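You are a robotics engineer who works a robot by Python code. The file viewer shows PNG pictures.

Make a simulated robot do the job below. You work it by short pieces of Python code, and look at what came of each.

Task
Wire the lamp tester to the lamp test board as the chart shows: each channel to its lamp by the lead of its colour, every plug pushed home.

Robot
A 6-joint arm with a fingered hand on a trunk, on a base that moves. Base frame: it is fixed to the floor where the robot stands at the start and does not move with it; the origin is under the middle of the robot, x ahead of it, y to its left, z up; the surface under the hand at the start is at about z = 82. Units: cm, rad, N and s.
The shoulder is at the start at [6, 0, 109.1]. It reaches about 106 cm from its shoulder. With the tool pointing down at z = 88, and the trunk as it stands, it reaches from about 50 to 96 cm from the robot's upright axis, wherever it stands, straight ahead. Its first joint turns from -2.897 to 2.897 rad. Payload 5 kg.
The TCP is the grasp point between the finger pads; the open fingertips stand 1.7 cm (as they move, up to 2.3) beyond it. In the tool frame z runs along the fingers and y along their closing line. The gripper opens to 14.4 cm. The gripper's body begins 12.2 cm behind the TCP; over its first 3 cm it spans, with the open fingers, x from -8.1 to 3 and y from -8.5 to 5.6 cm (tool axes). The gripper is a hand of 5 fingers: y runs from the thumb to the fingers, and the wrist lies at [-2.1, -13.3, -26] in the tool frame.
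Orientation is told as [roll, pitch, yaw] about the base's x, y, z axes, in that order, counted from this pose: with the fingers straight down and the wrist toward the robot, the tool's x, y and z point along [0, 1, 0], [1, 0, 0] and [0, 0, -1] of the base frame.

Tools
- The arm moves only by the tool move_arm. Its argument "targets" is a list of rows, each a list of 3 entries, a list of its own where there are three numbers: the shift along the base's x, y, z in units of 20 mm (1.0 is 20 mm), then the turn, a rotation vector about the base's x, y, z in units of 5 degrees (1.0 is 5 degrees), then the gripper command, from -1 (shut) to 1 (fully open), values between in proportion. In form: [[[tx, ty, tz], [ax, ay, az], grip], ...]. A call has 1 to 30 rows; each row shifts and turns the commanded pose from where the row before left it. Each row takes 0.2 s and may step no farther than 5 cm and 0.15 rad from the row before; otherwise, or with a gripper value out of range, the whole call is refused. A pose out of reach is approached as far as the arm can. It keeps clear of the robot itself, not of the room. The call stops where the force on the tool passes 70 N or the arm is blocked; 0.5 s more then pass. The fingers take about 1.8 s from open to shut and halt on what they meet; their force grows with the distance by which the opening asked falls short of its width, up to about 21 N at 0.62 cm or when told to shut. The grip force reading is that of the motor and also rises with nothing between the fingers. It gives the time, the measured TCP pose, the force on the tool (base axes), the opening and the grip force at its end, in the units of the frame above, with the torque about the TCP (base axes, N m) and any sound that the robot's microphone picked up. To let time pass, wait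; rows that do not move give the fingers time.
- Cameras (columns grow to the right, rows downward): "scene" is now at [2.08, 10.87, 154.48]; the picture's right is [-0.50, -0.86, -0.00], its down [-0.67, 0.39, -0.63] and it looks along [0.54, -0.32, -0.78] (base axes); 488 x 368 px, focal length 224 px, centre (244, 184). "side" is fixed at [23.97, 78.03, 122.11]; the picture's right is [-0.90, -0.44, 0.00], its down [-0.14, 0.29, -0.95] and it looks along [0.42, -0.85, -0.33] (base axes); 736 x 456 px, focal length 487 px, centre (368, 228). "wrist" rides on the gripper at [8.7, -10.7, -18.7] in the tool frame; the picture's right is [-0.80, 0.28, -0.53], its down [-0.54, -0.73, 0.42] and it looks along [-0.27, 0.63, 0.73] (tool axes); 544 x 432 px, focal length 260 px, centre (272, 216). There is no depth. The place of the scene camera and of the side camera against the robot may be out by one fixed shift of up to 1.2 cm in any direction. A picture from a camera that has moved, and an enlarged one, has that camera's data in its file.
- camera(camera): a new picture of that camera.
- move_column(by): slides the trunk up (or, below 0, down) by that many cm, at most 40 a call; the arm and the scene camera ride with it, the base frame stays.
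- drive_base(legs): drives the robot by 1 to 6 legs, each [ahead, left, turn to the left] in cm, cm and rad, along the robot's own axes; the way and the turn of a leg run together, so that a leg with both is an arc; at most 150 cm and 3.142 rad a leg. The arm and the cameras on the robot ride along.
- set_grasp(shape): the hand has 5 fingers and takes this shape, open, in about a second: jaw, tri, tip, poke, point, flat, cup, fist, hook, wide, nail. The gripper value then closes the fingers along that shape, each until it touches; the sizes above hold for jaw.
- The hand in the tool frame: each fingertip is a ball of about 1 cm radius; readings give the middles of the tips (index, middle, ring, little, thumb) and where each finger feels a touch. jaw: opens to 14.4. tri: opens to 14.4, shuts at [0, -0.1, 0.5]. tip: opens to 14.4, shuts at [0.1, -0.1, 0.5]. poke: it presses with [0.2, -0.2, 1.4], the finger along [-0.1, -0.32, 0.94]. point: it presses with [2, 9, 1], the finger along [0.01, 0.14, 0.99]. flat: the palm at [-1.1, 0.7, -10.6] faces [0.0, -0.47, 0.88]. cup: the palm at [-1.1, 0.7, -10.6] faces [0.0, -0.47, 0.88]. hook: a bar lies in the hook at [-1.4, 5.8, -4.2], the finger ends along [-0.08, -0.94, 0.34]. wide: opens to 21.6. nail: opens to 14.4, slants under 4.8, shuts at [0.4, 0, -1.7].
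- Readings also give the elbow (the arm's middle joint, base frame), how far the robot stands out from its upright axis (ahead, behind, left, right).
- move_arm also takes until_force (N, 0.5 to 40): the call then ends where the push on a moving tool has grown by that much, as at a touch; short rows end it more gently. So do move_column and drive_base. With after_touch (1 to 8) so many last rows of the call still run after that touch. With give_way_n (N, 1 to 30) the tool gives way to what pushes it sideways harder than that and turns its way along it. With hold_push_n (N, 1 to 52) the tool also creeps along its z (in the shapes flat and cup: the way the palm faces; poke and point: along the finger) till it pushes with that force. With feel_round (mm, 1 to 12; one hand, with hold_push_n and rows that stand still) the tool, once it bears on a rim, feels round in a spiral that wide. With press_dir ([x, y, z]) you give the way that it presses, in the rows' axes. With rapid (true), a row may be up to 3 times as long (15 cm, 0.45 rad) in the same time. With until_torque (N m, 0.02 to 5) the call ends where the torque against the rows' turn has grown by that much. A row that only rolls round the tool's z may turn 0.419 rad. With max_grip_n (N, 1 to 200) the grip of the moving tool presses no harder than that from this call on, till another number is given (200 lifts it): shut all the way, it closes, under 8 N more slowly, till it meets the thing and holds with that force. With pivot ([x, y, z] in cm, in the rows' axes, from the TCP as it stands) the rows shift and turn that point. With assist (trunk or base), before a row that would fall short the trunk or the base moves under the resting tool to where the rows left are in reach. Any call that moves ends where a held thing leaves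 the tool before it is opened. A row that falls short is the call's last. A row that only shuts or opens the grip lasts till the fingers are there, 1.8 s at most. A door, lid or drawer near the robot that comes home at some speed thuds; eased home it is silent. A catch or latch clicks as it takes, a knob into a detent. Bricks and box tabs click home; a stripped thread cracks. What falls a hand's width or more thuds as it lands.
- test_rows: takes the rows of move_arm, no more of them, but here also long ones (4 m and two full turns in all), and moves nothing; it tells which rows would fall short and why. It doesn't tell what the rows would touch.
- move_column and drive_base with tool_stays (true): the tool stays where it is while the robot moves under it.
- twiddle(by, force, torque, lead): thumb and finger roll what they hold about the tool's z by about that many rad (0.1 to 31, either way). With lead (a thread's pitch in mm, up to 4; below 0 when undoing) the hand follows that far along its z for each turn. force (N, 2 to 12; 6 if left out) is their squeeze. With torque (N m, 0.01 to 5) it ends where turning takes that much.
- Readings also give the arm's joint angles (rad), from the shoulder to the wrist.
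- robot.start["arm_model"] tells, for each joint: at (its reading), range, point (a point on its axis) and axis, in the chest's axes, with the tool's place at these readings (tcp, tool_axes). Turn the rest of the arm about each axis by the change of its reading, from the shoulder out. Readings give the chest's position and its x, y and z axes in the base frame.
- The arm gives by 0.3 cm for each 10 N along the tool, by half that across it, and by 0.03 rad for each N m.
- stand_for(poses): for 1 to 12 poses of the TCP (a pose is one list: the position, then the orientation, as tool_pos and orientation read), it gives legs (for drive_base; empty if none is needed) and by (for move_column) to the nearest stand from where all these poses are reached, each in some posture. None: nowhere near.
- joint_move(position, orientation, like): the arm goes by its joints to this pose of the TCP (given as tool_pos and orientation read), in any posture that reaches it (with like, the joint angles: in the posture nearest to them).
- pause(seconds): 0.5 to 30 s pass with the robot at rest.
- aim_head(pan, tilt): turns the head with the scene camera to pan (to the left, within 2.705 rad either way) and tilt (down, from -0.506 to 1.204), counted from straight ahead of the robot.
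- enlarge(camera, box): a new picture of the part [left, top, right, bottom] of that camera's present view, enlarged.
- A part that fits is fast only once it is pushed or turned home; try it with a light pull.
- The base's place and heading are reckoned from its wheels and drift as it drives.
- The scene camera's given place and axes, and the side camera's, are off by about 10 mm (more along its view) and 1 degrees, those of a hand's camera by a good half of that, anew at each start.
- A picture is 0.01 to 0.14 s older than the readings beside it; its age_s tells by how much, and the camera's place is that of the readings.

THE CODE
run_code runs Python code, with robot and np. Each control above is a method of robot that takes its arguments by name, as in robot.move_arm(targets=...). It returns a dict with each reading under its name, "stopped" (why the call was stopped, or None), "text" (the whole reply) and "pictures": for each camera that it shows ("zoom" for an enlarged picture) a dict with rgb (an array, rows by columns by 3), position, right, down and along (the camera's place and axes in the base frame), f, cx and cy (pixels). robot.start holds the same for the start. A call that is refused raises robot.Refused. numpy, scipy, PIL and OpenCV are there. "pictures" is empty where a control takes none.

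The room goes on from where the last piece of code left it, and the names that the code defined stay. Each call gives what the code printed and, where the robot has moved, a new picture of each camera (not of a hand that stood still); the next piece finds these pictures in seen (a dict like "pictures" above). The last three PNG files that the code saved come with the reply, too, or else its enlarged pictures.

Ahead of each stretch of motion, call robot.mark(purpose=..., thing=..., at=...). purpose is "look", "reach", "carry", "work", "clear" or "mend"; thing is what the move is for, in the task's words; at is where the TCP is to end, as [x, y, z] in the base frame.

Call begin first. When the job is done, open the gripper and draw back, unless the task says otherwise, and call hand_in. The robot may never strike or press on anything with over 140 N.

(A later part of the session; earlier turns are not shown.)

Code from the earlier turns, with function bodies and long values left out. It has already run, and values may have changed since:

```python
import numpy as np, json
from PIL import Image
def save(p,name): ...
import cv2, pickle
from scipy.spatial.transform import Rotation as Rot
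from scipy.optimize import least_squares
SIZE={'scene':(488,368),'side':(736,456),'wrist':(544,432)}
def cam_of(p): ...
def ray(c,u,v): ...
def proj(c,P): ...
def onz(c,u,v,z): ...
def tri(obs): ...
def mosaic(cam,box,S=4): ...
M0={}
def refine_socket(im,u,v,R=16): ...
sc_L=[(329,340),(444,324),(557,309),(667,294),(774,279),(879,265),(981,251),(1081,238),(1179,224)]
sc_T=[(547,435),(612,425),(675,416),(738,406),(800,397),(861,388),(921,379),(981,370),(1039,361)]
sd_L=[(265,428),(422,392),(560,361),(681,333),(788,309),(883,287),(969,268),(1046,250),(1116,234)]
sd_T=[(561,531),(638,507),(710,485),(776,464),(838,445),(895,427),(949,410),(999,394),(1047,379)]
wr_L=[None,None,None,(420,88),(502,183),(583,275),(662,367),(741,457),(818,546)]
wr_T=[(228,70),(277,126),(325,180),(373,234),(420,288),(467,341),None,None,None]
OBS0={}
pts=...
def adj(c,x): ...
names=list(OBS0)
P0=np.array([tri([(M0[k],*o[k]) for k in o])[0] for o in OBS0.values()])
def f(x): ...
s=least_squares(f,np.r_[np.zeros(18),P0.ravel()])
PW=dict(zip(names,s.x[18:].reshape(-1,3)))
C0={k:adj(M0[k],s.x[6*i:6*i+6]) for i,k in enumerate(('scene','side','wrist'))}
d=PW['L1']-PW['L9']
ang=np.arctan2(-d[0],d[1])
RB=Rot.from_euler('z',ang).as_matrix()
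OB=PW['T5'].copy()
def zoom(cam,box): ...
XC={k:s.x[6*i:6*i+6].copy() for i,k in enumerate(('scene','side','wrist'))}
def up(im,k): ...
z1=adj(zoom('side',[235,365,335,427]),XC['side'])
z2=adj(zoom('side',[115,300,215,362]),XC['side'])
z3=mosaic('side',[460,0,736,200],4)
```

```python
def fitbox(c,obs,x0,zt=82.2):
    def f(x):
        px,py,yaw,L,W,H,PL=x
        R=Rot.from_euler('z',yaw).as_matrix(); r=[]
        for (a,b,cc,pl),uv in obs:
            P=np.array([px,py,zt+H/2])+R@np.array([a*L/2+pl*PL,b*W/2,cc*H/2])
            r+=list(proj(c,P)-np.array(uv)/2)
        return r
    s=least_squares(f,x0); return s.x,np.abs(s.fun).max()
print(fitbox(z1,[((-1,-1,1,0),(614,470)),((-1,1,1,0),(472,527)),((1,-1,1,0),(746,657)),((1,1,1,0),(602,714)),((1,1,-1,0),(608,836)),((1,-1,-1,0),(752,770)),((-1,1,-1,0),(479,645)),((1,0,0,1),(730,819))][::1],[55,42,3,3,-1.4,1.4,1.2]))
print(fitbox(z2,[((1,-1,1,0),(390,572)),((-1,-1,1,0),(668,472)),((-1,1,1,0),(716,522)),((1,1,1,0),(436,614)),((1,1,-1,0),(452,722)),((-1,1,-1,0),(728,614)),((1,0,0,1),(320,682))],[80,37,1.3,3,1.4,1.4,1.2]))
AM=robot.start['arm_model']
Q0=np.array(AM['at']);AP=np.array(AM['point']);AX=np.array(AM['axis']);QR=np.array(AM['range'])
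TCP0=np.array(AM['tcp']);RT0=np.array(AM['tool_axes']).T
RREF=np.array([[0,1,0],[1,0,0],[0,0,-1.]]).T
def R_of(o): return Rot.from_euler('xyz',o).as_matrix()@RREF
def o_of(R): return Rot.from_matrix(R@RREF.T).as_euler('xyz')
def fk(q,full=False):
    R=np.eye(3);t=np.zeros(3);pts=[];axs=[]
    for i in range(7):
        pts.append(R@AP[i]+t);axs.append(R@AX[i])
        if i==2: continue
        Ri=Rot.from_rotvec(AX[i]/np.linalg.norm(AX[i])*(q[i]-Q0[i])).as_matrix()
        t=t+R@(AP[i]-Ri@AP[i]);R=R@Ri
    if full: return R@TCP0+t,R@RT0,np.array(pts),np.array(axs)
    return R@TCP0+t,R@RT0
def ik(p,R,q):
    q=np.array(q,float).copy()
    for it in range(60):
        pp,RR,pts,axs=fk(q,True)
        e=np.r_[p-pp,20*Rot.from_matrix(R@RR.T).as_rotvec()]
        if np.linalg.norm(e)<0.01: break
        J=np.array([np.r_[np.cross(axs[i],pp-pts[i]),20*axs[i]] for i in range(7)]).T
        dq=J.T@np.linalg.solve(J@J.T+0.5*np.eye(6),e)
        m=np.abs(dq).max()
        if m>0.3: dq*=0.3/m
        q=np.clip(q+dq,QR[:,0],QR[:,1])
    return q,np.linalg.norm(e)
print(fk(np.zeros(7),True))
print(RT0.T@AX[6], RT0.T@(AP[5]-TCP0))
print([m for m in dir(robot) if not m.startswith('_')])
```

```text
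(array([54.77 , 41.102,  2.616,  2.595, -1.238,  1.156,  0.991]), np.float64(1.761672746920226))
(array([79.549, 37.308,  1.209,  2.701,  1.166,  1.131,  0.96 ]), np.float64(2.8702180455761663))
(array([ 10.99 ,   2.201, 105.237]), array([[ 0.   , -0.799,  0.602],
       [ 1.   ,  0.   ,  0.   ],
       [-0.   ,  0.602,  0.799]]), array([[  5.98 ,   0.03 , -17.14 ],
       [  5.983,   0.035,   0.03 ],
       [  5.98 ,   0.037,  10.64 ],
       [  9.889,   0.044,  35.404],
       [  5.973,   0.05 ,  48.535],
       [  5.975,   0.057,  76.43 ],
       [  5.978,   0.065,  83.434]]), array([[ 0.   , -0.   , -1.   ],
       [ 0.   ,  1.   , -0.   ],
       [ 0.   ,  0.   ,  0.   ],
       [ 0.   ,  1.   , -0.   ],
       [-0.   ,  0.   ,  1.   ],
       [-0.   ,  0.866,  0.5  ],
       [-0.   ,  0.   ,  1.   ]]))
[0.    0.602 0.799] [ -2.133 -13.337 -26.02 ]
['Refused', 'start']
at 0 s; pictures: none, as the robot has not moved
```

```python
BF={'R':RB.copy(),'O':OB.copy()}
def b2w(p): return BF['R']@np.asarray(p,float)+BF['O']
def w2b(p): return (np.asarray(p,float)-BF['O'])@BF['R']
def Rg(phi,th,roll=0):
    """tool orientation in bench frame for a plug pointing along phi (deg), hand leaning back by th"""
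    t=np.radians(th)
    M=np.array([[np.cos(t),0,np.sin(t)],[0,-1,0],[np.sin(t),0,-np.cos(t)]]).T
    return Rot.from_euler('z',phi,degrees=True).as_matrix()@Rot.from_euler('x',roll,degrees=True).as_matrix()@M
def bcam(c):
    d=dict(c); d['position']=w2b(c['position'])
    for k in('right','down','along'): d[k]=BF['R'].T@c[k]
    return d
B0={k:bcam(C0[k]) for k in C0}
print({k:B0[k]['position'] for k in B0})
plugs={'blA':((806,524),(763,545)),'blB':((826,557),(783,585)),'orA':((974,603),(916,610)),'orB':((996,640),(936,652)),'redA':((948,728),(888,716)),'redB':((926,776),(864,767)),
'purA':((1035,782),(1096,762)),'purB':((1056,836),(1119,815)),'pinkA':((314,899),(345,836)),'pinkB':((378,900),(409,836)),'brA':((326,547),(384,535)),'brB':((316,584),(374,578))}
PL0={}
for k,(a,b) in plugs.items():
    A=onz(B0['scene'],*a,82.9);Bk=onz(B0['scene'],*b,82.9);d=(A-Bk);L=np.linalg.norm(d);d/=L
    PL0[k]=(A-2.3*d,np.degrees(np.arctan2(d[1],d[0])));print(k,PL0[k],L)
for k,(a,b) in {'grA':((1672,457),(1700,440)),'grB':((1733,470),(1757,452)),'whA':((1159,324),(1200,319)),'whB':((1174,334),(1216,329))}.items():
    A=onz(B0['side'],*a,82.9);Bk=onz(B0['side'],*b,82.9);d=(A-Bk);L=np.linalg.norm(d);d/=L
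    PL0[k]=(A-2.3*d,np.degrees(np.arctan2(d[1],d[0])));print(k,PL0[k],L)
print('yellow',onz(B0['side'],1246,372,82.9))
# cable length of brown and pink
for nm,pp in (('brown',[(384,535),(470,515),(560,498),(650,483),(730,472),(757,488),(740,508),(680,524),(600,548),(530,563),(450,572),(374,578)]),('pink',[(345,836),(385,760),(410,715),(428,665),(462,610),(480,555),(520,510),(548,505),(555,530),(535,580),(500,660),(465,725),(440,780),(409,836)])):
    P=np.array([onz(B0['scene'],*p,82.5) for p in pp]);print(nm,np.linalg.norm(np.diff(P,axis=0),axis=1).sum())
CH=np.array(robot.start['chest position'])
q=np.array(robot.start['joint angles'])
def cont(q,p0,phi0,th0,p1,phi1,th1,n=20):
    for t in np.linspace(0,1,n)[1:]:
        q,e=ik(b2w(p0+(np.array(p1)-p0)*t)-CH,BF['R']@Rg(phi0+(phi1-phi0)*t,th0+(th1-th0)*t),q)
    return q,e
ps=w2b(robot.start['tool_pos'])
qT,e=cont(q,ps,108.5,0,[-3,0,87],0,27);print('T5',qT,e)
for i in (1,9): print('T',i,cont(qT,np.array([-3,0,87]),0,27,[-1.3,-5.173*(i-5),86.6],0,27))
for i in (1,2,3,4,9): print('L',i,cont(qT,np.array([-3,0,87]),0,27,[3.7,-8.558*(i-5),95.2],0,27))
for k,(p,phi) in PL0.items():
    for ph in ([phi] if abs(phi)<140 else [phi,phi-360*np.sign(phi)]):
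        print(k,round(ph),cont(qT,np.array([-3,0,87]),0,27,p,ph,27),p+Rg(ph,27)@np.array([-2.13,-13.34,-26.02]))
print('platform',tri([(C0['side'],1805,482),(C0['scene'],(250-20)*5,(275-80)*5)]))
```

```text
{'scene': array([-72.972, -12.884, 153.428]), 'side': array([-74.204,  57.95 , 122.408]), 'wrist': array([-37.839, -36.829, 133.889])}
blA (array([-11.962,   2.837,  82.9  ]), np.float64(-66.99879273800373)) 3.7613137089365782
blB (array([-16.051,   1.24 ,  82.9  ]), np.float64(-58.75398634256418)) 3.995678602196419
orA (array([-21.686,  -9.399,  82.9  ]), np.float64(-93.89797702455536)) 4.446248818225107
orB (array([-25.623, -10.578,  82.9  ]), np.float64(-88.7457019926455)) 4.523977096778476
redA (array([-31.257,  -6.421,  82.9  ]), np.float64(-114.66332683800299)) 4.4994645597311465
redB (array([-34.771,  -4.464,  82.9  ]), np.float64(-111.09102989240509)) 4.430042685754907
purA (array([-37.331, -16.153,  82.9  ]), np.float64(97.6456905702242)) 4.417760270793296
purB (array([-41.481, -16.889,  82.9  ]), np.float64(97.29400305727653)) 4.425266409044185
pinkA (array([-33.612,  32.192,  82.9  ]), np.float64(166.32575687189075)) 4.25265874975905
pinkB (array([-34.573,  28.073,  82.9  ]), np.float64(164.65712519325348)) 4.320575426655138
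brA (array([-4.978, 36.429, 82.9  ]), np.float64(94.09177434490641)) 4.360802431159706
brB (array([-9.128, 36.337, 82.9  ]), np.float64(85.30081757912912)) 4.373502877415096
grA (array([-37.444, -51.653,  82.9  ]), np.float64(89.5109282577657)) 5.242707069540022
grB (array([-41.571, -52.254,  82.9  ]), np.float64(91.28143761353036)) 5.145550636124638
whA (array([ 11.131, -51.219,  82.9  ]), np.float64(69.01859604735297)) 4.613937319077738
whB (array([  7.93, -49.6 ,  82.9 ]), np.float64(68.01639432298721)) 4.595170634744925
yellow [ -2.953 -42.926  82.9  ]
brown 62.034248823491815
pink 60.55800464741702
T5 [-0.298  0.763  0.     1.489 -1.258  1.362  2.449] 0.0022256168497365937
T 1 (array([-0.506,  1.399,  0.   ,  0.327, -1.423,  2.035,  1.907]), np.float64(0.005023131606789933))
T 9 (array([ 0.039,  0.599,  0.   ,  1.793, -1.363,  1.019,  2.536]), np.float64(1.5585684564438377e-05))
L 1 (array([-0.568,  1.416,  0.   ,  0.109, -1.347,  2.115,  1.869]), np.float64(11.3562329688387))
L 2 (array([-0.503,  1.289,  0.   ,  0.339, -1.367,  2.028,  1.885]), np.float64(6.098710491370982))
L 3 (array([-0.427,  1.411,  0.   ,  0.1  , -1.522,  2.175,  1.629]), np.float64(1.2851962862108246))
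L 4 (array([-0.34 ,  0.986,  0.   ,  0.875, -1.315,  1.742,  2.027]), np.float64(0.0004175668749771703))
L 9 (array([ 0.295,  0.523,  0.   ,  1.662, -1.261,  0.94 ,  2.19 ]), np.float64(0.0001601109266932601))
blA -67 (array([-0.287,  1.313,  0.   ,  0.581, -1.344,  2.631,  2.408]), np.float64(0.003740969542631082)) [ -5.04   20.671 105.117]
blB -59 (array([-0.333,  1.046,  0.   ,  1.081, -1.054,  2.158,  2.724]), np.float64(0.00024449390903962377)) [-11.757  19.882 105.117]
orA -94 (array([-0.088,  0.91 ,  0.   ,  1.338, -0.738,  2.058,  3.002]), np.float64(2.0569818450124147)) [ -7.445   3.373 105.117]
orB -89 (array([-0.123,  0.798,  0.   ,  1.549, -0.698,  1.911,  3.002]), np.float64(2.9432907934470918)) [-12.587   3.421 105.117]
redA -115 (array([-0.091,  0.747,  0.   ,  1.635, -0.368,  1.836,  3.002]), np.float64(9.734156929773071)) [-13.412   0.473 105.117]
redB -111 (array([-0.171,  0.698,  0.   ,  1.725, -0.328,  1.778,  3.002]), np.float64(10.34764696526614)) [-17.391   3.528 105.117]
purA 98 (array([ 0.785, -0.094,  0.   ,  2.566, -1.321, -0.805,  1.436]), np.float64(20.56776165663966)) [-48.728 -31.517 105.117]
purB 97 (array([ 0.92 , -1.466,  0.   ,  2.566, -1.939, -1.418,  2.738]), np.float64(41.874844467091265)) [-52.972 -32.182 105.117]
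pinkA 166 (array([-0.403,  0.752,  0.   ,  1.634, -1.742, -0.902,  2.048]), np.float64(0.001316083188745124)) [-23.444  15.989 105.117]
pinkA -194 (array([-0.242,  1.899,  0.   ,  0.035, -1.359,  2.862, -3.002]), np.float64(49.25367774960663)) [-23.444  15.989 105.117]
pinkB 165 (array([-0.359,  0.671,  0.   ,  1.786, -1.687, -0.881,  1.943]), np.float64(0.0010047998267946148)) [-24.881  11.581 105.117]
pinkB -195 (array([-0.359,  0.671,  0.   ,  1.786,  0.991,  0.881, -1.662]), np.float64(0.0036128268904003706)) [-24.881  11.581 105.117]
brA 94 (array([-0.407,  0.955,  0.   ,  1.253, -0.53 ,  0.205,  1.206]), np.float64(0.003982372635025251)) [-17.306  21.802 105.117]
brB 85 (array([-0.496,  0.874,  0.   ,  1.405, -1.225,  0.316,  2.014]), np.float64(0.008246635751598163)) [-23.547  23.765 105.117]
grA 90 (array([ 1.537,  0.515,  0.   ,  2.076, -1.855, -1.172,  1.683]), np.float64(0.0013569304895747084)) [-50.901 -65.25  105.117]
grB 91 (array([ 1.621,  0.511,  0.   ,  2.082, -1.911, -1.228,  1.657]), np.float64(0.0012801301392419858)) [-54.602 -66.259 105.117]
whA 69 (array([ 0.868,  1.095,  0.   ,  0.991, -2.042, -0.729,  2.666]), np.float64(0.007271098683499676)) [ -6.234 -59.244 105.117]
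whB 68 (array([ 0.869,  0.972,  0.   ,  1.222, -1.934, -0.644,  2.496]), np.float64(0.0029963790036608776)) [ -9.572 -57.32  105.117]
platform (array([18.669,  0.791, 95.   ]), [np.float64(0.321813781551832), np.float64(0.3218137815518274)])
at 0 s; pictures: none, as the robot has not moved
```

```python
def pose_list(th=27):
    L={}
    for i in (1,2,5,9): L['T%d'%i]=([-1.3,-5.173*(i-5),86.6],0)
    for i in (1,2,5,9): L['L%d'%i]=([3.7,-8.558*(i-5),95.2],0)
    for k in PL0:
        if k[:2]!='wh': L[k]=PL0[k]
    return L
def test_stand(sx,sy,hd,dz,br,th=27,verbose=True):
    Rr=Rot.from_euler('z',hd,degrees=True).as_matrix(); ch=np.array([sx,sy,109.13+dz])
    def ikb(p,phi,q): return ik(Rr.T@(np.array(p)-ch),Rr.T@Rg(phi,th),q)
    q=np.array([0,0.7,0,1.5,-1.2,1.3,2.4]) if br>0 else np.array([0,0.7,0,1.5,1.0,-1.3,0.])
    p0=np.array([-15,0,95.]); q,e=ikb(p0,0,q)
    if verbose: print('home',q,e)
    for k,(p,phi) in pose_list().items():
        for ph in ([phi] if abs(phi)<140 else [phi,phi-360*np.sign(phi)]):
            qq=q.copy(); m6=9
            for t in np.linspace(0,1,14)[1:]:
                qq,e=ikb(p0+(np.array(p)-p0)*t,ph*t,qq); m6=min(m6,abs(qq[5]))
            print('  ',k,round(ph),qq,round(e,2),round(m6,2))
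for br in (1,-1):
    print('branch',br); test_stand(-71,0,0,0,br)
```

```text
branch 1
home [-0.351  0.097  0.     2.275 -1.337  1.079  2.524] 4.45409263608577e-05
   T1 0 [-0.597  0.742  0.     1.538 -1.264  1.322  2.474] 0.0 1.09
   T2 0 [-0.523  0.679  0.     1.651 -1.286  1.231  2.512] 0.0 1.09
   T5 0 [-0.26   0.552  0.     1.874 -1.391  0.983  2.578] 0.0 0.98
   T9 0 [ 0.147  0.528  0.     1.916 -1.538  0.682  2.561] 0.0 0.68
   L1 0 [-0.713  1.014  0.     0.825 -1.333  1.808  2.016] 0.0 1.12
   L2 0 [-0.616  0.813  0.     1.18  -1.274  1.579  2.159] 0.0 1.11
   L5 0 [-0.237  0.517  0.     1.672 -1.271  1.109  2.263] 0.0 1.07
   L9 0 [ 0.364  0.573  0.     1.581 -1.146  0.636  1.956] 0.0 0.64
   blA -67 [-0.331  0.876  0.     1.401 -1.014  1.876  2.793] 0.0 1.15
   blB -59 [-0.357  0.728  0.     1.68  -1.     1.667  2.869] 0.0 1.14
   orA -94 [-0.058  0.745  0.     1.647 -0.849  1.795  3.002] 0.04 1.17
   orB -89 [-0.065  0.642  0.     1.84  -0.849  1.658  3.002] 0.81 1.16
   redA -115 [-0.011  0.621  0.     1.877 -0.591  1.706  3.002] 5.4 1.2
   redB -111 [-0.077  0.548  0.     2.01  -0.556  1.626  3.002] 6.23 1.19
   purA 98 [ 1.094  0.342  0.     2.389 -1.815 -1.09   1.507] 0.0 0.06
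   purB 97 [ 1.212  0.324  0.     2.422 -1.881 -1.125  1.473] 0.0 0.08
   pinkA 166 [-0.367  0.495  0.     2.111 -1.728 -1.033  1.698] 0.0 0.02
   pinkA -194 [-0.443  0.434  0.     2.082  0.846  1.033  3.002] 29.25 1.03
   pinkB 165 [-0.28   0.447  0.     2.199 -1.735 -1.043  1.639] 0.0 0.06
   pinkB -195 [-0.354  0.388  0.     2.173  0.837  1.046  3.002] 27.69 1.05
   brA 94 [-0.428  0.64   0.     1.843 -0.815 -0.198  1.477] 0.01 0.09
   brB 85 [-0.512  0.55   0.     1.991 -2.862  0.2    3.002] 10.6 0.2
   grA 90 [ 1.358  0.965  0.     1.235 -1.915 -1.585  2.084] 0.01 0.08
   grB 91 [ 1.415  0.974  0.     1.218 -1.928 -1.655  2.064] 0.01 0.06
branch -1
home [-0.351  0.097  0.     2.276  2.386 -1.079 -0.035] 0.006881937463144416
   T1 0 [-0.597  0.742  0.     1.539  2.62  -1.322  0.075] 0.0 1.09
   T2 0 [-0.523  0.679  0.     1.651  2.536 -1.231  0.05 ] 0.0 1.09
   T5 0 [-0.26   0.552  0.     1.874  2.274 -0.983 -0.04 ] 0.0 0.98
   T9 0 [ 0.147  0.528  0.     1.916  1.955 -0.682 -0.229] 0.0 0.68
   L1 0 [-0.713  1.014  0.     0.824  2.862 -1.81   0.007] 2.74 1.12
   L2 0 [-0.616  0.812  0.     1.18   2.801 -1.579 -0.048] 0.0 1.11
   L5 0 [-0.237  0.517  0.     1.672  2.471 -1.109 -0.277] 0.0 1.07
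   L9 0 [ 0.364  0.573  0.     1.582  2.322 -0.635 -0.859] 0.0 0.64
   blA -67 [-0.384  0.879  0.     1.331  2.862 -1.987  0.917] 19.51 1.15
   blB -59 [-0.374  0.729  0.     1.656  2.862 -1.7    0.748] 10.75 1.14
   orA -94 [-0.147  0.745  0.     1.539  2.862 -1.965  1.1  ] 24.58 1.17
   orB -89 [-0.113  0.645  0.     1.778  2.862 -1.745  0.947] 17.47 1.16
   redA -115 [-0.225  0.589  0.     1.664  2.862 -2.046  1.476] 37.06 1.2
   redB -111 [-0.266  0.53   0.     1.806  2.862 -1.927  1.392] 34.27 1.19
   purA 98 [ 1.094  0.342  0.     2.389 -1.815 -1.09   1.507] 0.0 0.2
   purB 97 [ 1.212  0.324  0.     2.422 -1.881 -1.125  1.473] 0.0 0.15
   pinkA 166 [-0.367  0.495  0.     2.111 -1.728 -1.033  1.698] 0.0 0.24
   pinkA -194 [-1.135  1.172  0.     0.035  2.862 -2.862  3.002] 71.59 1.34
   pinkB 165 [-0.28   0.447  0.     2.199 -1.735 -1.043  1.639] 0.0 0.22
   pinkB -195 [-1.094  0.824  0.     0.381  2.862 -2.862  3.002] 79.94 1.33
   brA 94 [-0.428  0.64   0.     1.843 -0.812 -0.199  1.474] 0.0 0.18
   brB 85 [-0.52   0.553  0.     2.005  0.269 -0.23   0.595] 0.0 0.23
   grA 90 [ 1.358  0.965  0.     1.235 -1.915 -1.585  2.084] 0.01 0.21
   grB 91 [ 1.415  0.974  0.     1.218 -1.928 -1.655  2.064] 0.01 0.19
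at 0 s; pictures: none, as the robot has not moved
```

```python
robot.mark(purpose='look',thing='floor to the left of the robot',at=robot.start['tool_pos'])
r=robot.aim_head(pan=0.7,tilt=1.2); print(r['text'])
c=bcam(cam_of(robot.camera(camera='scene')['pictures']['scene']))
p=robot.camera(camera='scene')['pictures']['scene']
im=up(np.asarray(p['rgb']).astype(np.uint8),2)
for z in (0,30):
    ring=np.array([[-74+32*np.cos(a),16+32*np.sin(a),z] for a in np.linspace(0,6.283,60)])
    cv2.polylines(im,[(proj(c,ring)*2).astype(np.int32)],True,(0,255,0),1)
Image.fromarray(im).save('a.png')
```

```text
clock: 1.8
tool_pos: [39.99, -31.5, 115.01]
orientation: [0.001, 0.0, 0.002]
contact_force: [-0.1, 0.3, 0.0]
wrist_torque: [0.02, -0.03, 0.0]
gripper_width: 14.38
grasp_force: 0.1
shape: jaw
fingertips: [[1.0, 8.15, 0.55], [-1.61, 8.23, 0.59], [-3.95, 8.31, 0.03], [-6.12, 8.0, -2.57], [0.02, -8.32, 0.27]]
joint angles: [1.019, -0.157, 0.0, 1.908, 0.251, 1.295, -1.585]
elbow: [5.08, 1.46, 144.44]
trunk travel left (down, up): [-50.0, 9.0]
robot x, y, heading: [-0.16, 0.03, -0.001]
stands out: [50.8, 31.9, 31.9, 40.4]
chest position: [0.03, -0.11, 109.13]
chest axes: [[1.0, 0.0, -0.0002], [0.0, 1.0, 0.0003], [0.0002, -0.0003, 1.0]]
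head pan, tilt: [0.7, 1.199]
at 2 s; pictures: scene, wrist, side, a.png
```

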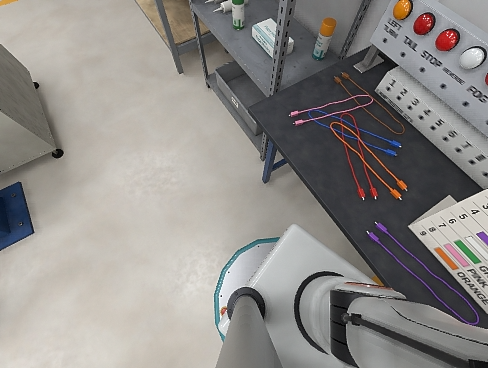

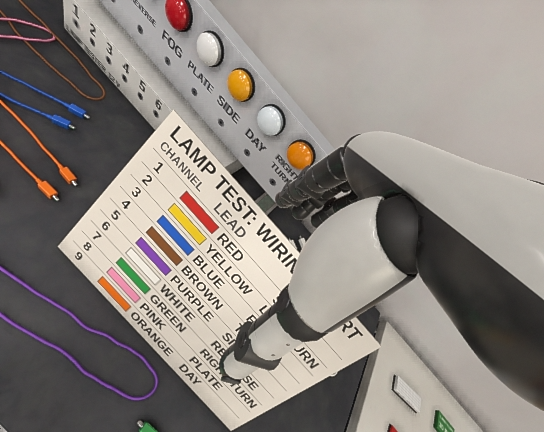

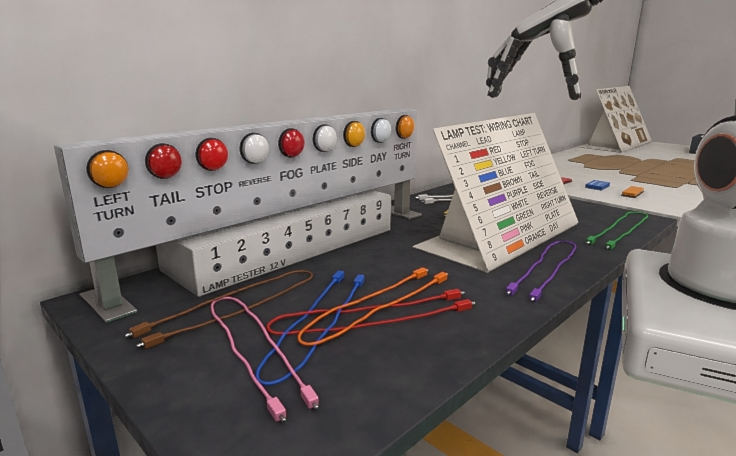

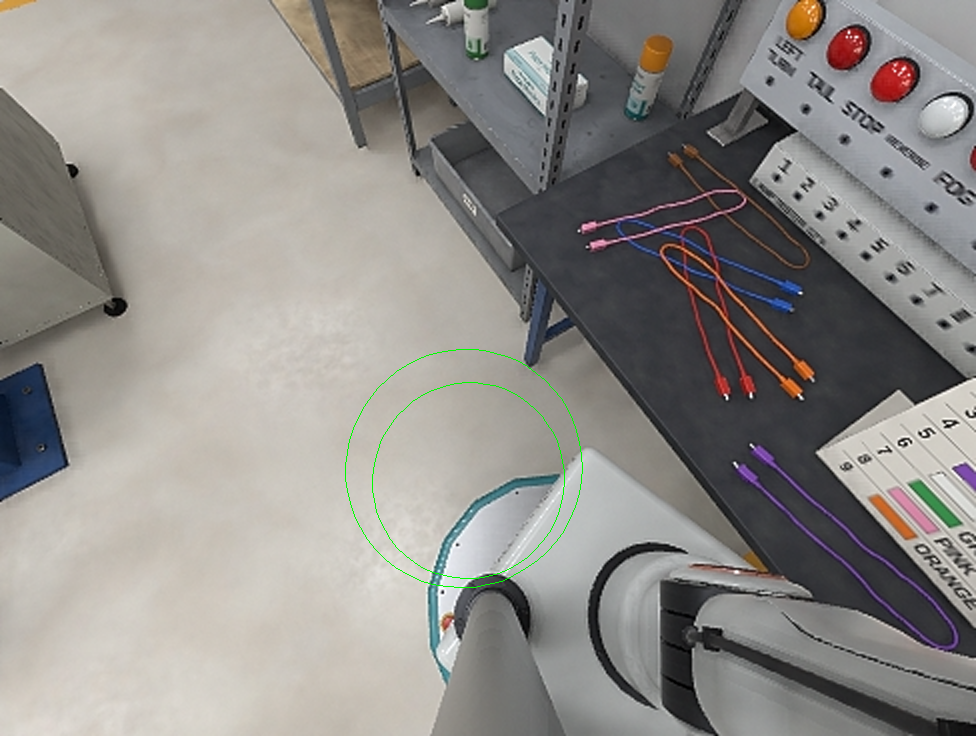

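```python
c=bcam(adj(cam_of(p),XC['scene']*np.array([1,1,1,0,0,0])))
print('post foot',onz(c,525/2,318/2,0),'leg',onz(c,531/2,362/2,0),'far post',onz(c,415/2,172/2,0),'corner',onz(c,497/2,210/2,82.3))
print('platform corner',onz(c,585/2,447/2,90))
zs=zoom('side',[205,240,275,283]); Image.fromarray(up(zs['rgb'],2)).save('a.png')
M1=mosaic('scene',[330,0,488,180],5); save(M1,'b.png')
R1=r
```

```text
post foot [-25.424  55.004   0.   ] leg [-33.396  38.788   0.   ] far post [-27.295 140.117   0.   ] corner [-46.338  44.295  82.3  ]
platform corner [-60.986  -1.892  90.   ]
at 2 s; pictures: a.png, b.png
```

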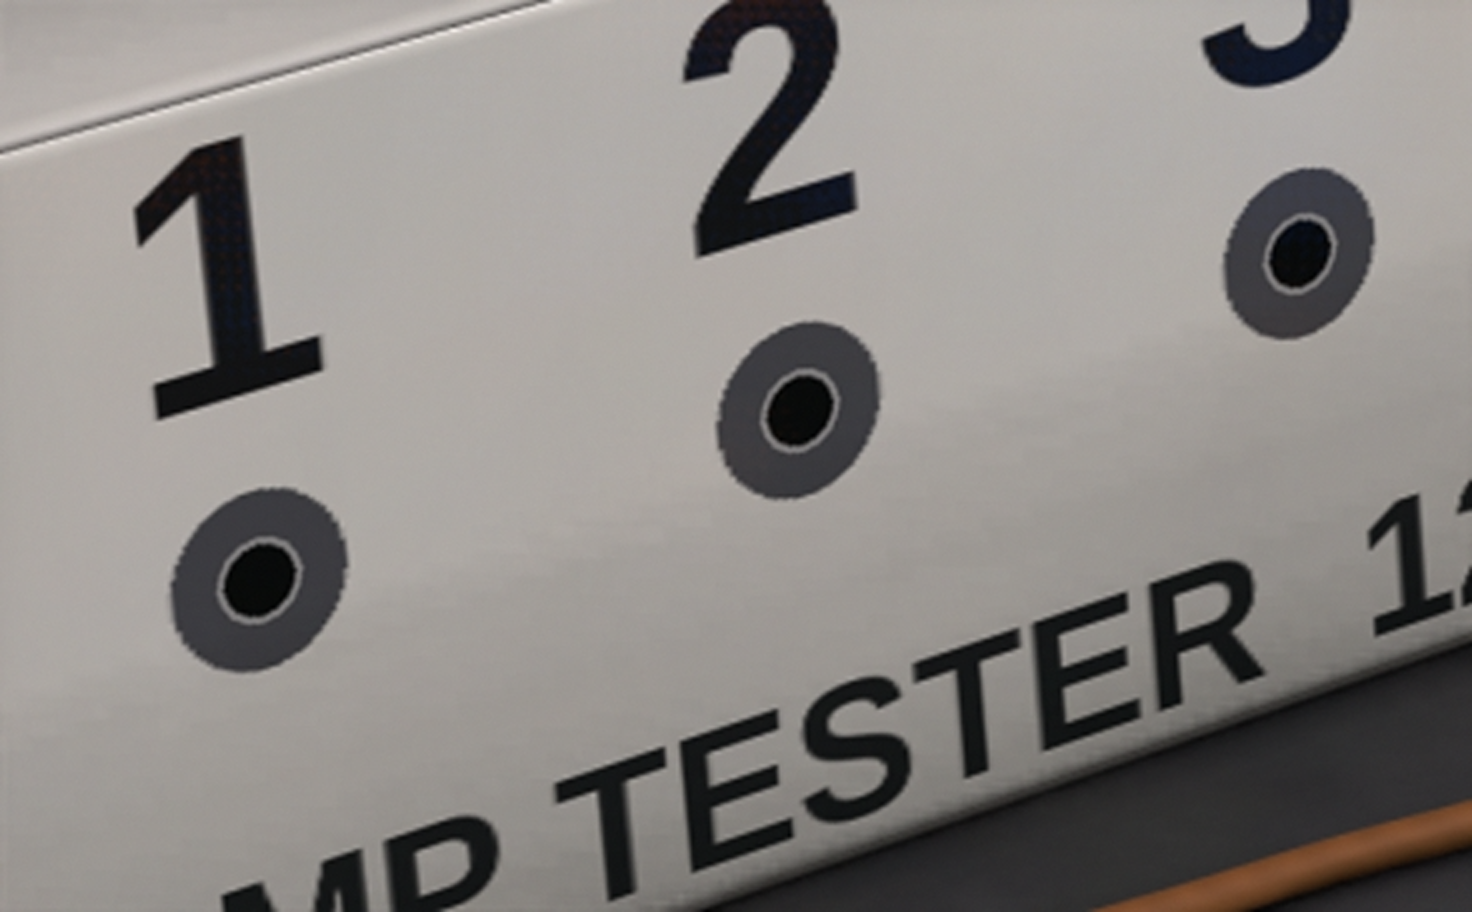

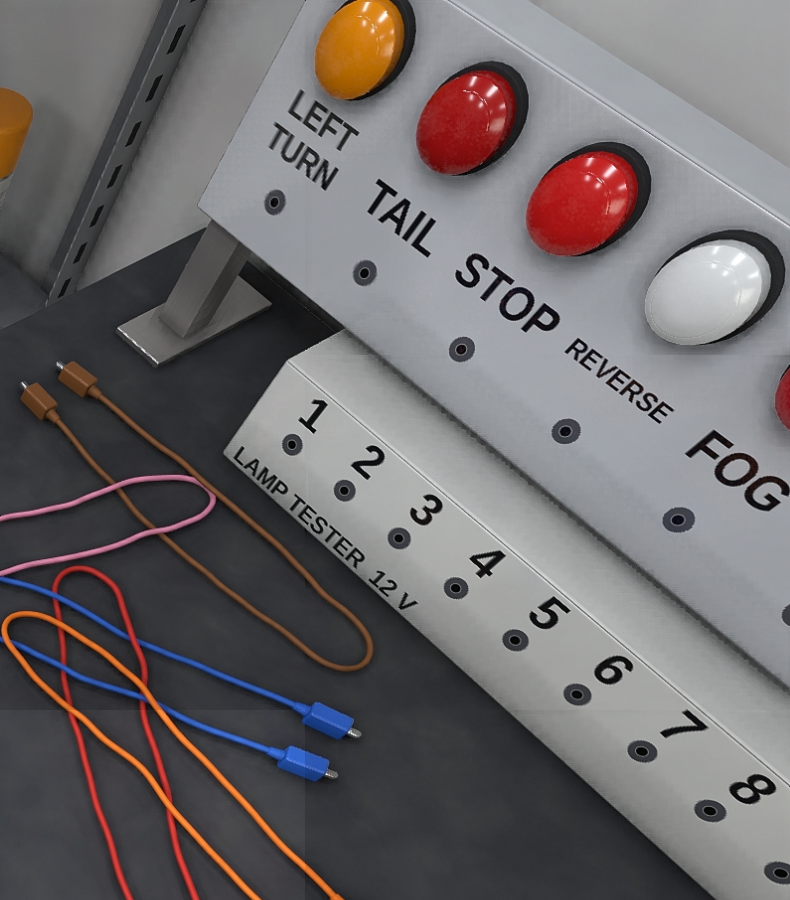

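```python
test_stand(-72,22,0,0,1)
test_stand(-72,22,0,0,-1)
```

```text
home [ 0.229  0.089  0.     2.286 -1.461  0.638  2.424] 0.0001874253151454969
   T1 0 [-0.231  0.566  0.     1.851 -1.393  0.968  2.559] 0.0 0.67
   T2 0 [-0.133  0.546  0.     1.884 -1.432  0.891  2.565] 0.0 0.66
   T5 0 [ 0.169  0.552  0.     1.874 -1.52   0.67   2.528] 0.0 0.64
   T9 0 [ 0.523  0.705  0.     1.604 -1.36   0.424  2.203] 0.0 0.42
   L1 0 [-0.428  0.643  0.     1.467 -1.257  1.322  2.231] 0.0 0.7
   L2 0 [-0.294  0.565  0.     1.595 -1.263  1.176  2.246] 0.0 0.69
   L5 0 [ 0.154  0.519  0.     1.668 -1.239  0.788  2.122] 0.0 0.65
   L9 0 [ 0.654  0.924  0.     0.987 -0.679  0.636  1.263] 0.0 0.47
   blA -67 [ 0.022  0.819  0.     1.51  -1.122  1.639  2.697] 0.0 0.74
   blB -59 [ 0.04   0.676  0.     1.776 -1.156  1.427  2.773] 0.0 0.72
   orA -94 [ 0.308  0.83   0.     1.489 -1.061  1.747  2.758] 0.0 0.75
   orB -89 [ 0.335  0.723  0.     1.69  -1.072  1.585  2.807] 0.0 0.74
   redA -115 [ 0.389  0.728  0.     1.679 -0.887  1.751  2.974] 0.0 0.78
   redB -111 [ 0.364  0.632  0.     1.859 -0.867  1.637  3.002] 0.6 0.78
   purA 98 [ 1.258  0.716  0.     1.702 -1.954 -1.413  1.834] 0.0 0.03
   purB 97 [ 1.334  0.706  0.     1.721 -1.98  -1.445  1.804] 0.0 0.02
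   pinkA 166 [ 0.141  0.469  0.     2.16  -1.985 -1.271  1.582] 0.0 0.07
   pinkA -194 [0.089 0.425 0.    2.158 0.463 1.286 3.002] 22.11 0.94
   pinkB 165 [ 0.248  0.459  0.     2.178 -2.028 -1.297  1.554] 0.0 0.06
   pinkB -195 [0.201 0.419 0.    2.178 0.404 1.313 3.002] 21.0 0.94
   brA 94 [ 0.005  0.57   0.     1.973 -1.269 -0.494  1.737] 0.0 0.04
   brB 85 [-0.149  0.413  0.     2.136 -2.862  0.051  3.002] 8.6 0.05
   grA 90 [ 1.403  1.428  0.     0.335 -1.901 -1.908  2.424] 9.96 0.03
   grB 91 [ 1.447  1.425  0.     0.335 -1.909 -1.962  2.381] 10.3 0.01
home [ 0.229  0.089  0.     2.286  2.007 -0.638 -0.39 ] 0.00023844314266431438
   T1 0 [-0.231  0.565  0.     1.851  2.263 -0.967 -0.068] 0.0 0.67
   T2 0 [-0.133  0.546  0.     1.884  2.178 -0.89  -0.108] 0.0 0.66
   T5 0 [ 0.169  0.552  0.     1.874  1.965 -0.67  -0.269] 0.0 0.64
   T9 0 [ 0.523  0.705  0.     1.605  1.995 -0.424 -0.724] 0.0 0.42
   L1 0 [-0.428  0.643  0.     1.468  2.626 -1.322 -0.168] 0.0 0.7
   L2 0 [-0.294  0.564  0.     1.595  2.522 -1.175 -0.251] 0.0 0.68
   L5 0 [ 0.154  0.519  0.     1.668  2.312 -0.787 -0.61 ] 0.0 0.65
   L9 0 [ 0.654  0.923  0.     0.987  2.789 -0.636 -1.552] 0.0 0.47
   blA -67 [ 0.019  0.819  0.     1.505  2.862 -1.646  0.541] 4.93 0.73
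   blB -59 [ 0.04   0.676  0.     1.777  2.803 -1.427  0.449] 0.0 0.72
   orA -94 [ 0.291  0.831  0.     1.463  2.862 -1.783  0.709] 11.23 0.75
   orB -89 [ 0.331  0.723  0.     1.685  2.862 -1.592  0.607] 5.12 0.74
   redA -115 [ 0.329  0.731  0.     1.603  2.862 -1.865  0.982] 19.95 0.78
   redB -111 [ 0.324  0.635  0.     1.808  2.862 -1.707  0.907] 15.65 0.78
   purA 98 [ 1.258  0.716  0.     1.702 -1.954 -1.413  1.834] 0.0 0.14
   purB 97 [ 1.334  0.706  0.     1.721 -1.98  -1.445  1.804] 0.0 0.14
   pinkA 166 [ 0.141  0.469  0.     2.16  -1.985 -1.271  1.582] 0.0 0.16
   pinkA -194 [-0.928  0.543  0.     0.912  2.862 -2.862  3.002] 83.25 0.94
   pinkB 165 [ 0.248  0.459  0.     2.178 -2.028 -1.297  1.554] 0.0 0.16
   pinkB -195 [-0.889  0.486  0.     1.012  2.862 -2.862  3.002] 84.02 0.94
   brA 94 [ 0.005  0.57   0.     1.973 -1.269 -0.494  1.737] 0.0 0.22
   brB 85 [-0.041  0.46   0.     2.175 -0.816 -0.425  1.393] 0.0 0.27
   grA 90 [ 1.403  1.428  0.     0.335 -1.901 -1.908  2.424] 9.96 0.12
   grB 91 [ 1.447  1.425  0.     0.335 -1.909 -1.962  2.381] 10.3 0.13
at 2 s; pictures: none, as the robot has not moved
```

```python
def leg_to(rd,bx,by,bhd):
    x,y,h=rd['robot x, y, heading']
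    P=b2w([bx,by,0]); H=np.arctan2(BF['R'][1,0],BF['R'][0,0])+np.radians(bhd)
    d=Rot.from_euler('z',-h).as_matrix()[:2,:2]@(P[:2]-[x,y]); t=H-h
    if abs(t)>1e-4:
        V=np.array([[np.sin(t),-(1-np.cos(t))],[1-np.cos(t),np.sin(t)]])/t; d=np.linalg.solve(V,d)
    return [float(d[0]),float(d[1]),float(t)]
leg=leg_to(R1,-72,22,0); print(leg)
robot.mark(purpose='reach',thing='blue lead',at=[float(v) for v in b2w([-32,-9.5,115])])
r=robot.drive_base(legs=[leg]); print(r['text'])
r=robot.aim_head(pan=-0.4,tilt=0.9)
r=robot.set_grasp(shape='nail'); print(r['text'])
```

```text
[8.166363765743855, 45.83076995713666, -0.32193252889471496]
clock: 4.7
tool_pos: [43.01, 1.06, 115.03]
orientation: [0.0, 0.0, -0.332]
contact_force: [0.2, -0.6, 0.4]
wrist_torque: [0.0, -0.06, -0.01]
gripper_width: 14.38
grasp_force: 0.0
shape: jaw
fingertips: [[1.0, 8.15, 0.55], [-1.61, 8.23, 0.59], [-3.95, 8.31, 0.03], [-6.12, 8.0, -2.57], [0.02, -8.32, 0.27]]
joint angles: [1.019, -0.155, 0.0, 1.908, 0.251, 1.295, -1.585]
elbow: [20.46, 43.33, 144.7]
trunk travel left (down, up): [-50.0, 9.0]
robot x, y, heading: [15.71, 43.56, -0.335]
stands out: [50.8, 31.9, 31.9, 40.4]
chest position: [15.18, 43.73, 109.05]
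chest axes: [[0.9458, -0.3249, -0.0001], [0.3249, 0.9458, 0.0006], [-0.0001, -0.0006, 1.0]]
head pan, tilt: [0.7, 1.199]
clock: 7.3
tool_pos: [43.02, 1.1, 115.07]
orientation: [0.0, 0.0, -0.332]
contact_force: [-0.1, 0.9, -0.4]
wrist_torque: [0.01, -0.05, -0.05]
gripper_width: 13.98
grasp_force: 0.1
shape: nail
fingertips: [[0.05, 7.64, 0.56], [-1.17, -0.48, -6.33], [-3.57, -1.15, -7.16], [-5.15, -1.34, -8.01], [0.02, -8.32, 0.27]]
joint angles: [1.019, -0.157, 0.0, 1.909, 0.251, 1.293, -1.583]
elbow: [20.77, 43.58, 144.63]
trunk travel left (down, up): [-50.0, 9.0]
robot x, y, heading: [15.71, 43.56, -0.333]
stands out: [48.9, 31.9, 31.9, 40.3]
chest position: [15.18, 43.76, 109.05]
chest axes: [[0.9458, -0.3247, -0.0001], [0.3247, 0.9458, 0.0003], [0.0, -0.0003, 1.0]]
head pan, tilt: [-0.4, 0.899]
at 7 s; pictures: scene, wrist, side
```

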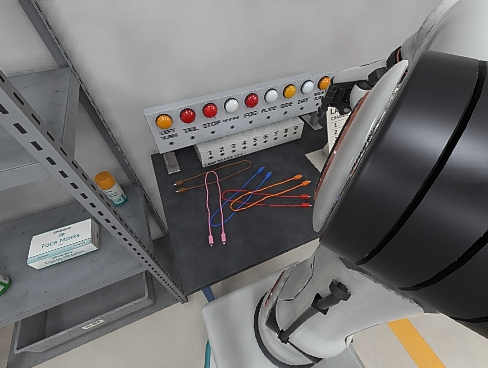

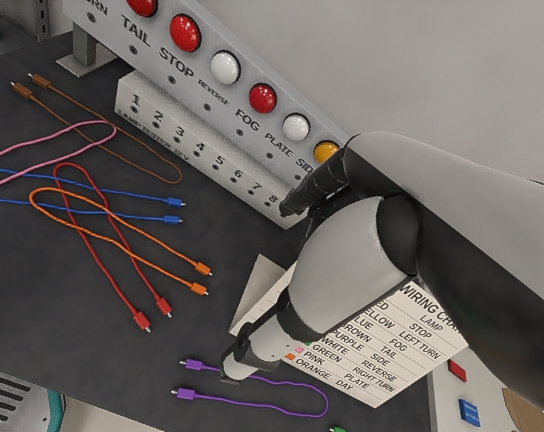

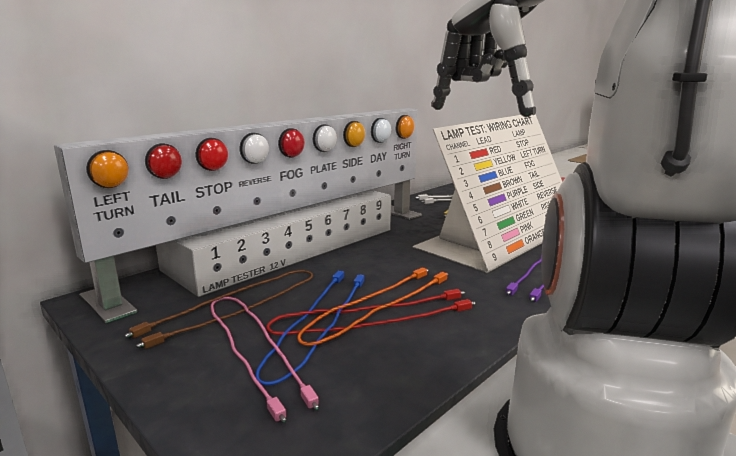

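```python
def cam_R(c): 
    R=np.array([c['right'],c['down'],c['along']]).T
    U,_,Vt=np.linalg.svd(R); return U@Vt
def mk(c,pos,R):
    d=dict(c); d['position']=pos; d['right'],d['down'],d['along']=R[:,0],R[:,1],R[:,2]; return d
# calibration state
CAL={'wrist':np.zeros(6),'scene':np.zeros(6),'side':np.zeros(6),'geo':np.array([5.173,8.558,5.03,0.0,8.62,86.57]),
     'stand':[np.array([OB[0],OB[1],0,ang])]}
for k in('wrist','scene'):
    Rc=cam_R(M0[k]); CAL[k]=np.r_[Rc.T@XC[k][:3],Rc.T@XC[k][3:]]
SIDE0=(B0['side']['position'].copy(),cam_R(B0['side']))
CAL['stand'].append(CAL['stand'][0].copy()); ST=1
def sock(n,g=None):
    g=CAL['geo'] if g is None else g; i=int(n[1])
    return np.array([0,-(i-5)*g[0],g[5]]) if n[0]=='T' else np.array([g[2],g[3]-(i-5)*g[1],g[5]+g[4]])
SOCKS=[a+str(i) for a in 'TL' for i in range(1,10)]
def tobench(cam,c,st=None,cal=None):
    cal=cal or CAL; st=ST if st is None else st
    x=cal[cam]
    if cam=='side': return mk(c,SIDE0[0]+x[:3],Rot.from_rotvec(x[3:]).as_matrix()@SIDE0[1])
    R=cam_R(c); pos=c['position']+R@x[:3]; R=R@Rot.from_rotvec(x[3:]).as_matrix()
    s=cal['stand'][st]; Rb=Rot.from_euler('z',s[3]).as_matrix()
    return mk(c,Rb.T@(pos-s[:3]),Rb.T@R)
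def setBF():
    s=CAL['stand'][ST]; BF['R']=Rot.from_euler('z',s[3]).as_matrix(); BF['O']=s[:3].copy()
def snap(cam):
    p=robot.camera(camera=cam)['pictures'][cam]; c=cam_of(p); c['rgb']=np.asarray(p['rgb']).astype(np.uint8); return c
def zoom_at(cam,base,uv,k):
    W,H=SIZE[cam]; w,h=W/k,H/k
    x0=int(np.clip(uv[0]-w/2,0,W-w)); y0=int(np.clip(uv[1]-h/2,0,H-h))
    return zoom(cam,[x0,y0,x0+int(w),y0+int(h)])
PPC=30
_g=(np.arange(-39,40))/PPC; _r=np.hypot(*np.meshgrid(_g,_g))
TPL=cv2.GaussianBlur(np.where(_r<0.33,0.05,np.where(_r<0.41,0.7,np.where(_r<0.83,0.38,1.0))).astype(np.float32),(0,0),1.5)[6:-6,6:-6]
def find_sock(cb,n,rng=1.2):
    P=sock(n); N=int((rng+1.1)*PPC); g=np.arange(-N,N+1)/PPC
    Y,Z=np.meshgrid(-g,-g); Q=np.stack([np.zeros_like(Y),Y,Z],-1)+P
    uv=proj(cb,Q).astype(np.float32)-0.5
    gr=cv2.cvtColor(cb['rgb'],cv2.COLOR_RGB2GRAY).astype(np.float32)
    im=cv2.remap(gr,uv[...,0],uv[...,1],cv2.INTER_CUBIC,borderValue=0)
    m=cv2.matchTemplate(im,TPL,cv2.TM_CCOEFF_NORMED); _,sc,_,(j,i)=cv2.minMaxLoc(m)
    if not(0<i<m.shape[0]-1 and 0<j<m.shape[1]-1): return None,0
    dj=(m[i,j-1]-m[i,j+1])/(2*(m[i,j-1]-2*m[i,j]+m[i,j+1])); di=(m[i-1,j]-m[i+1,j])/(2*(m[i-1,j]-2*m[i,j]+m[i+1,j]))
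    h=(TPL.shape[0]-1)/2
    Pm=P+np.array([0,-(j+dj+h-N)/PPC,-(i+di+h-N)/PPC])
    return proj(cb,Pm),sc
USED=set(); DB=[]
def observe(cam,rng=1.2,thr=0.86,add=True,only=None):
    base=snap(cam); cb=tobench(cam,base); W,H=SIZE[cam]; tiles=[]; o={}
    for n in (only or SOCKS):
        if n in USED: continue
        P=sock(n); dist=(P-cb['position'])@cb['along']
        if dist<3: continue
        v=cb['position']-P
        if -v[0]/np.linalg.norm(v)<0.16: continue
        uv=proj(cb,P); m=(1.0)*cb['f']/dist
        if not(m<uv[0]<W-m and m<uv[1]<H-m): continue
        T=None
        for t in tiles:
            u=proj(t,P); mm=(rng+1.2)*t['f']/dist
            if mm<u[0]<W-mm and mm<u[1]<H-mm: T=t;break
        if T is None:
            k=float(np.clip(30*dist/cb['f'],1.5,6))
            T=tobench(cam,zoom_at(cam,base,uv,k)); tiles.append(T)
        u,sc=find_sock(T,n,rng)
        if sc>thr: o[n]=((u-[T['cx'],T['cy']])/T['f']*base['f']+[base['cx'],base['cy']])
    rec={'cam':cam,'st':ST,'c':{k:v for k,v in base.items() if k!='rgb'},'o':o}
    if add and o: DB.append(rec)
    print(cam,'sees',list(o))
    return rec
LM={n:RB.T@(PW[n]-OB) for n in PW if n not in SOCKS}
for k in('scene','side','wrist'):
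    c={a:b for a,b in M0[k].items() if a!='rgb'}; f0={'scene':223.6,'side':487.3,'wrist':259.6}[k]; kk=f0/c['f']
    o={n:np.array(OBS0[n][k])*kk for n in OBS0 if k in OBS0[n] and n not in SOCKS}
    cb=tobench(k,M0[k],0)
    for n in SOCKS:
        if k in OBS0[n]:
            u,sc=find_sock(cb,n,0.6); o[n]=u*kk
            if sc<0.85: print(k,n,sc)
    c.update(f=f0,cx=c['cx']*kk,cy=c['cy']*kk); DB.append({'cam':k,'st':0,'c':c,'o':o})
for cam in('wrist','scene'):
    b=snap(cam); cb=tobench(cam,b); im=up(b['rgb'],2)
    for n in SOCKS: cv2.circle(im,tuple((proj(cb,sock(n))*2).astype(int).tolist()),2,(255,0,0),-1)
    Image.fromarray(im).save(cam+'.png')
```

```text
at 7 s; pictures: wrist.png, scene.png
```

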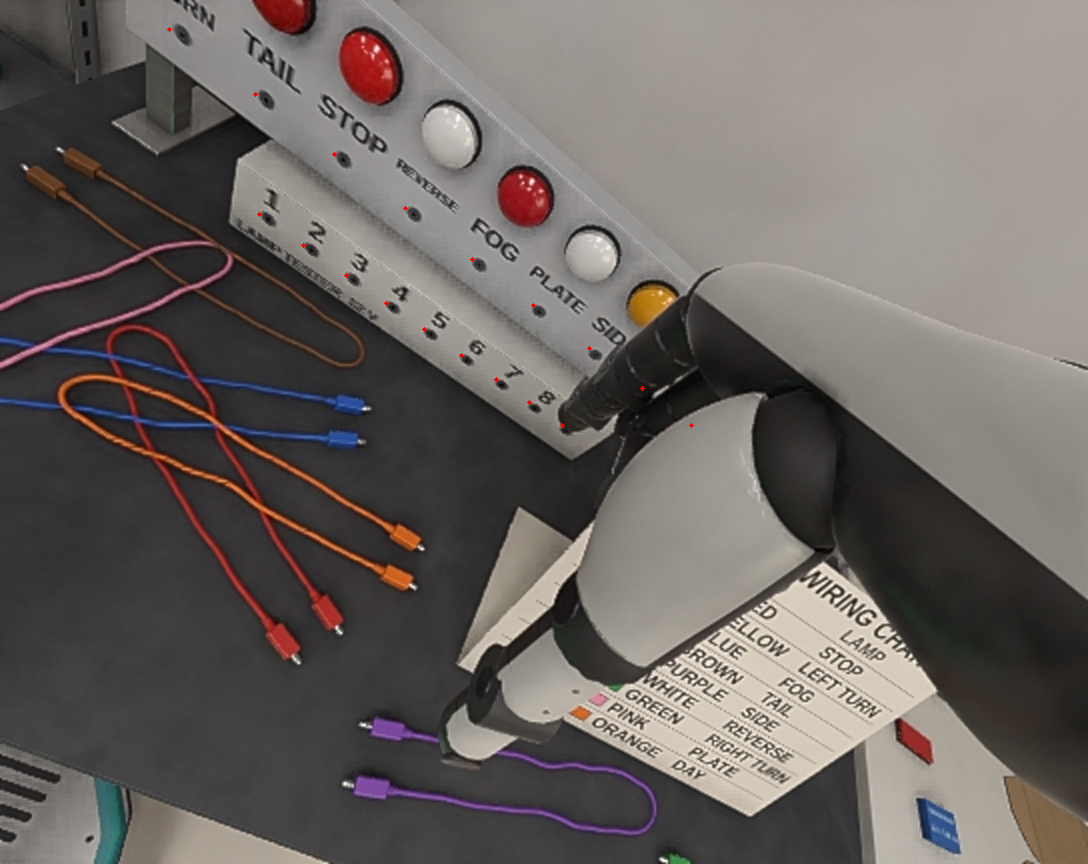

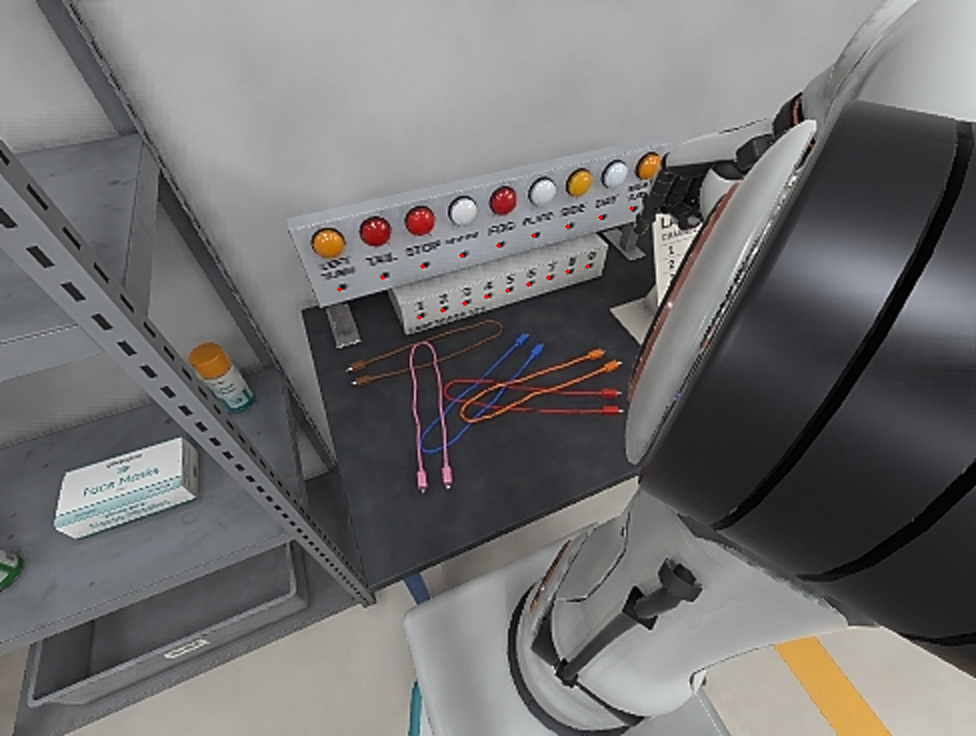

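```python
def BA(verbose=True):
    global CAL
    lm=[n for n in LM if sum(n in d['o'] for d in DB)>=2]; ns=len(CAL['stand'])
    def unpack(x):
        cal={'wrist':x[0:6],'scene':x[6:12],'side':x[12:18],'geo':x[18:24],'stand':list(x[24:24+4*ns].reshape(-1,4))}
        k=24+4*ns; L=dict(zip(lm,x[k:k+3*len(lm)].reshape(-1,3))); k+=3*len(lm)
        return cal,L,x[k:].reshape(-1,6)
    def res(x,det=False):
        cal,L,N=unpack(x); r=[]; out=[]
        for d,nz in zip(DB,N):
            c=tobench(d['cam'],d['c'],d['st'],cal)
            c=mk(c,c['position']+nz[:3],Rot.from_rotvec(nz[3:]).as_matrix()@np.array([c['right'],c['down'],c['along']]).T)
            ks=[n for n in d['o'] if n in SOCKS or n in L]
            P=np.array([sock(n,cal['geo']) if n in SOCKS else L[n] for n in ks])
            e=proj(c,P)-np.array([d['o'][n] for n in ks]); w=np.array([1/0.12 if n in SOCKS else 1/0.5 for n in ks])
            r+=list((e*w[:,None]).ravel()); out.append((d['cam'],len(ks),round(float(np.sqrt((e**2).mean())),2),nz.round(3).tolist()))
            sp,sr={'wrist':(0.05,0.0015),'scene':(0.15,0.003),'side':(0.001,0.0001)}[d['cam']]
            r+=list(nz[:3]/sp)+list(nz[3:]/sr)
        r+=list(cal['wrist'][:3]/0.5)+list(cal['wrist'][3:]/0.008)+list(cal['scene'][:3]/1.2)+list(cal['scene'][3:]/0.015)
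        r+=list(cal['side'][:3]/2)+list(cal['side'][3:]/0.03)
        for s in cal['stand']: r.append(s[2]/0.01)
        r.append(cal['geo'][3]/0.3)
        return out if det else np.array(r)
    x0=np.r_[CAL['wrist'],CAL['scene'],CAL['side'],CAL['geo'],np.ravel(CAL['stand']),np.ravel([LM[n] for n in lm]),np.zeros(6*len(DB))]
    s=least_squares(res,x0,loss='soft_l1',x_scale='jac',max_nfev=30)
    cal,L,N=unpack(s.x); CAL={k:([a.copy() for a in v] if k=='stand' else v.copy()) for k,v in cal.items()}; LM.update(L); setBF()
    if verbose:
        for k in CAL: print(k,np.array(CAL[k]))
        for o in res(s.x,True)[-8:]: print(o)
        cov=np.linalg.inv(s.jac.T@s.jac); sd=np.sqrt(np.diag(cov)); print('sd wrist',sd[:6],'geo',sd[18:24],'stand',sd[20+4*ns:24+4*ns])
observe('wrist',rng=2.2); observe('scene',rng=2.0)
rec=observe('side',rng=0.6)
BA()
MW=mosaic('wrist',[0,40,330,432],4); save(MW,'a.png')
```

```text
wrist sees ['T1', 'T2', 'T3', 'T4', 'T5', 'T6', 'T7', 'T8', 'L1', 'L2', 'L3', 'L4', 'L5', 'L6', 'L7']
scene sees ['T1', 'T2', 'T3', 'T4', 'T5', 'T6', 'T7', 'T8', 'T9', 'L1', 'L2', 'L3', 'L4', 'L5', 'L6', 'L7', 'L8', 'L9']
side sees ['T1', 'T2', 'T3', 'T4', 'T5', 'T6', 'T7', 'T8', 'T9', 'L1', 'L2', 'L3', 'L4', 'L5', 'L6', 'L7', 'L8', 'L9']
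wrist [ 0.078  0.097 -0.195  0.003  0.003 -0.008]
scene [-1.074  0.06   1.26   0.011  0.002  0.013]
side [-0.662  0.42  -0.157 -0.001 -0.001  0.001]
geo [ 5.214  8.623  5.067  0.003  8.699 86.258]
stand [[77.188  0.057 -0.    -0.326]
 [76.633 -1.164  0.    -0.336]]
('scene', 40, 0.09, [0.015, 0.024, -0.019, 0.001, -0.0, 0.001])
('side', 43, 0.08, [0.0, -0.0, 0.0, -0.0, -0.0, 0.0])
('wrist', 24, 0.08, [-0.002, -0.003, 0.008, 0.001, -0.0, -0.0])
('wrist', 15, 0.02, [0.001, 0.001, -0.006, -0.001, 0.0, 0.0])
('scene', 18, 0.02, [-0.007, -0.011, 0.008, -0.0, 0.0, -0.001])
('side', 18, 0.02, [-0.0, 0.0, -0.0, 0.0, 0.0, -0.0])
sd wrist [0.476 0.483 0.527 0.006 0.006 0.007] geo [0.098 0.162 0.113 0.01  0.164 1.072] stand [0.982 0.72  0.01  0.009]
at 7 s; pictures: a.png
```

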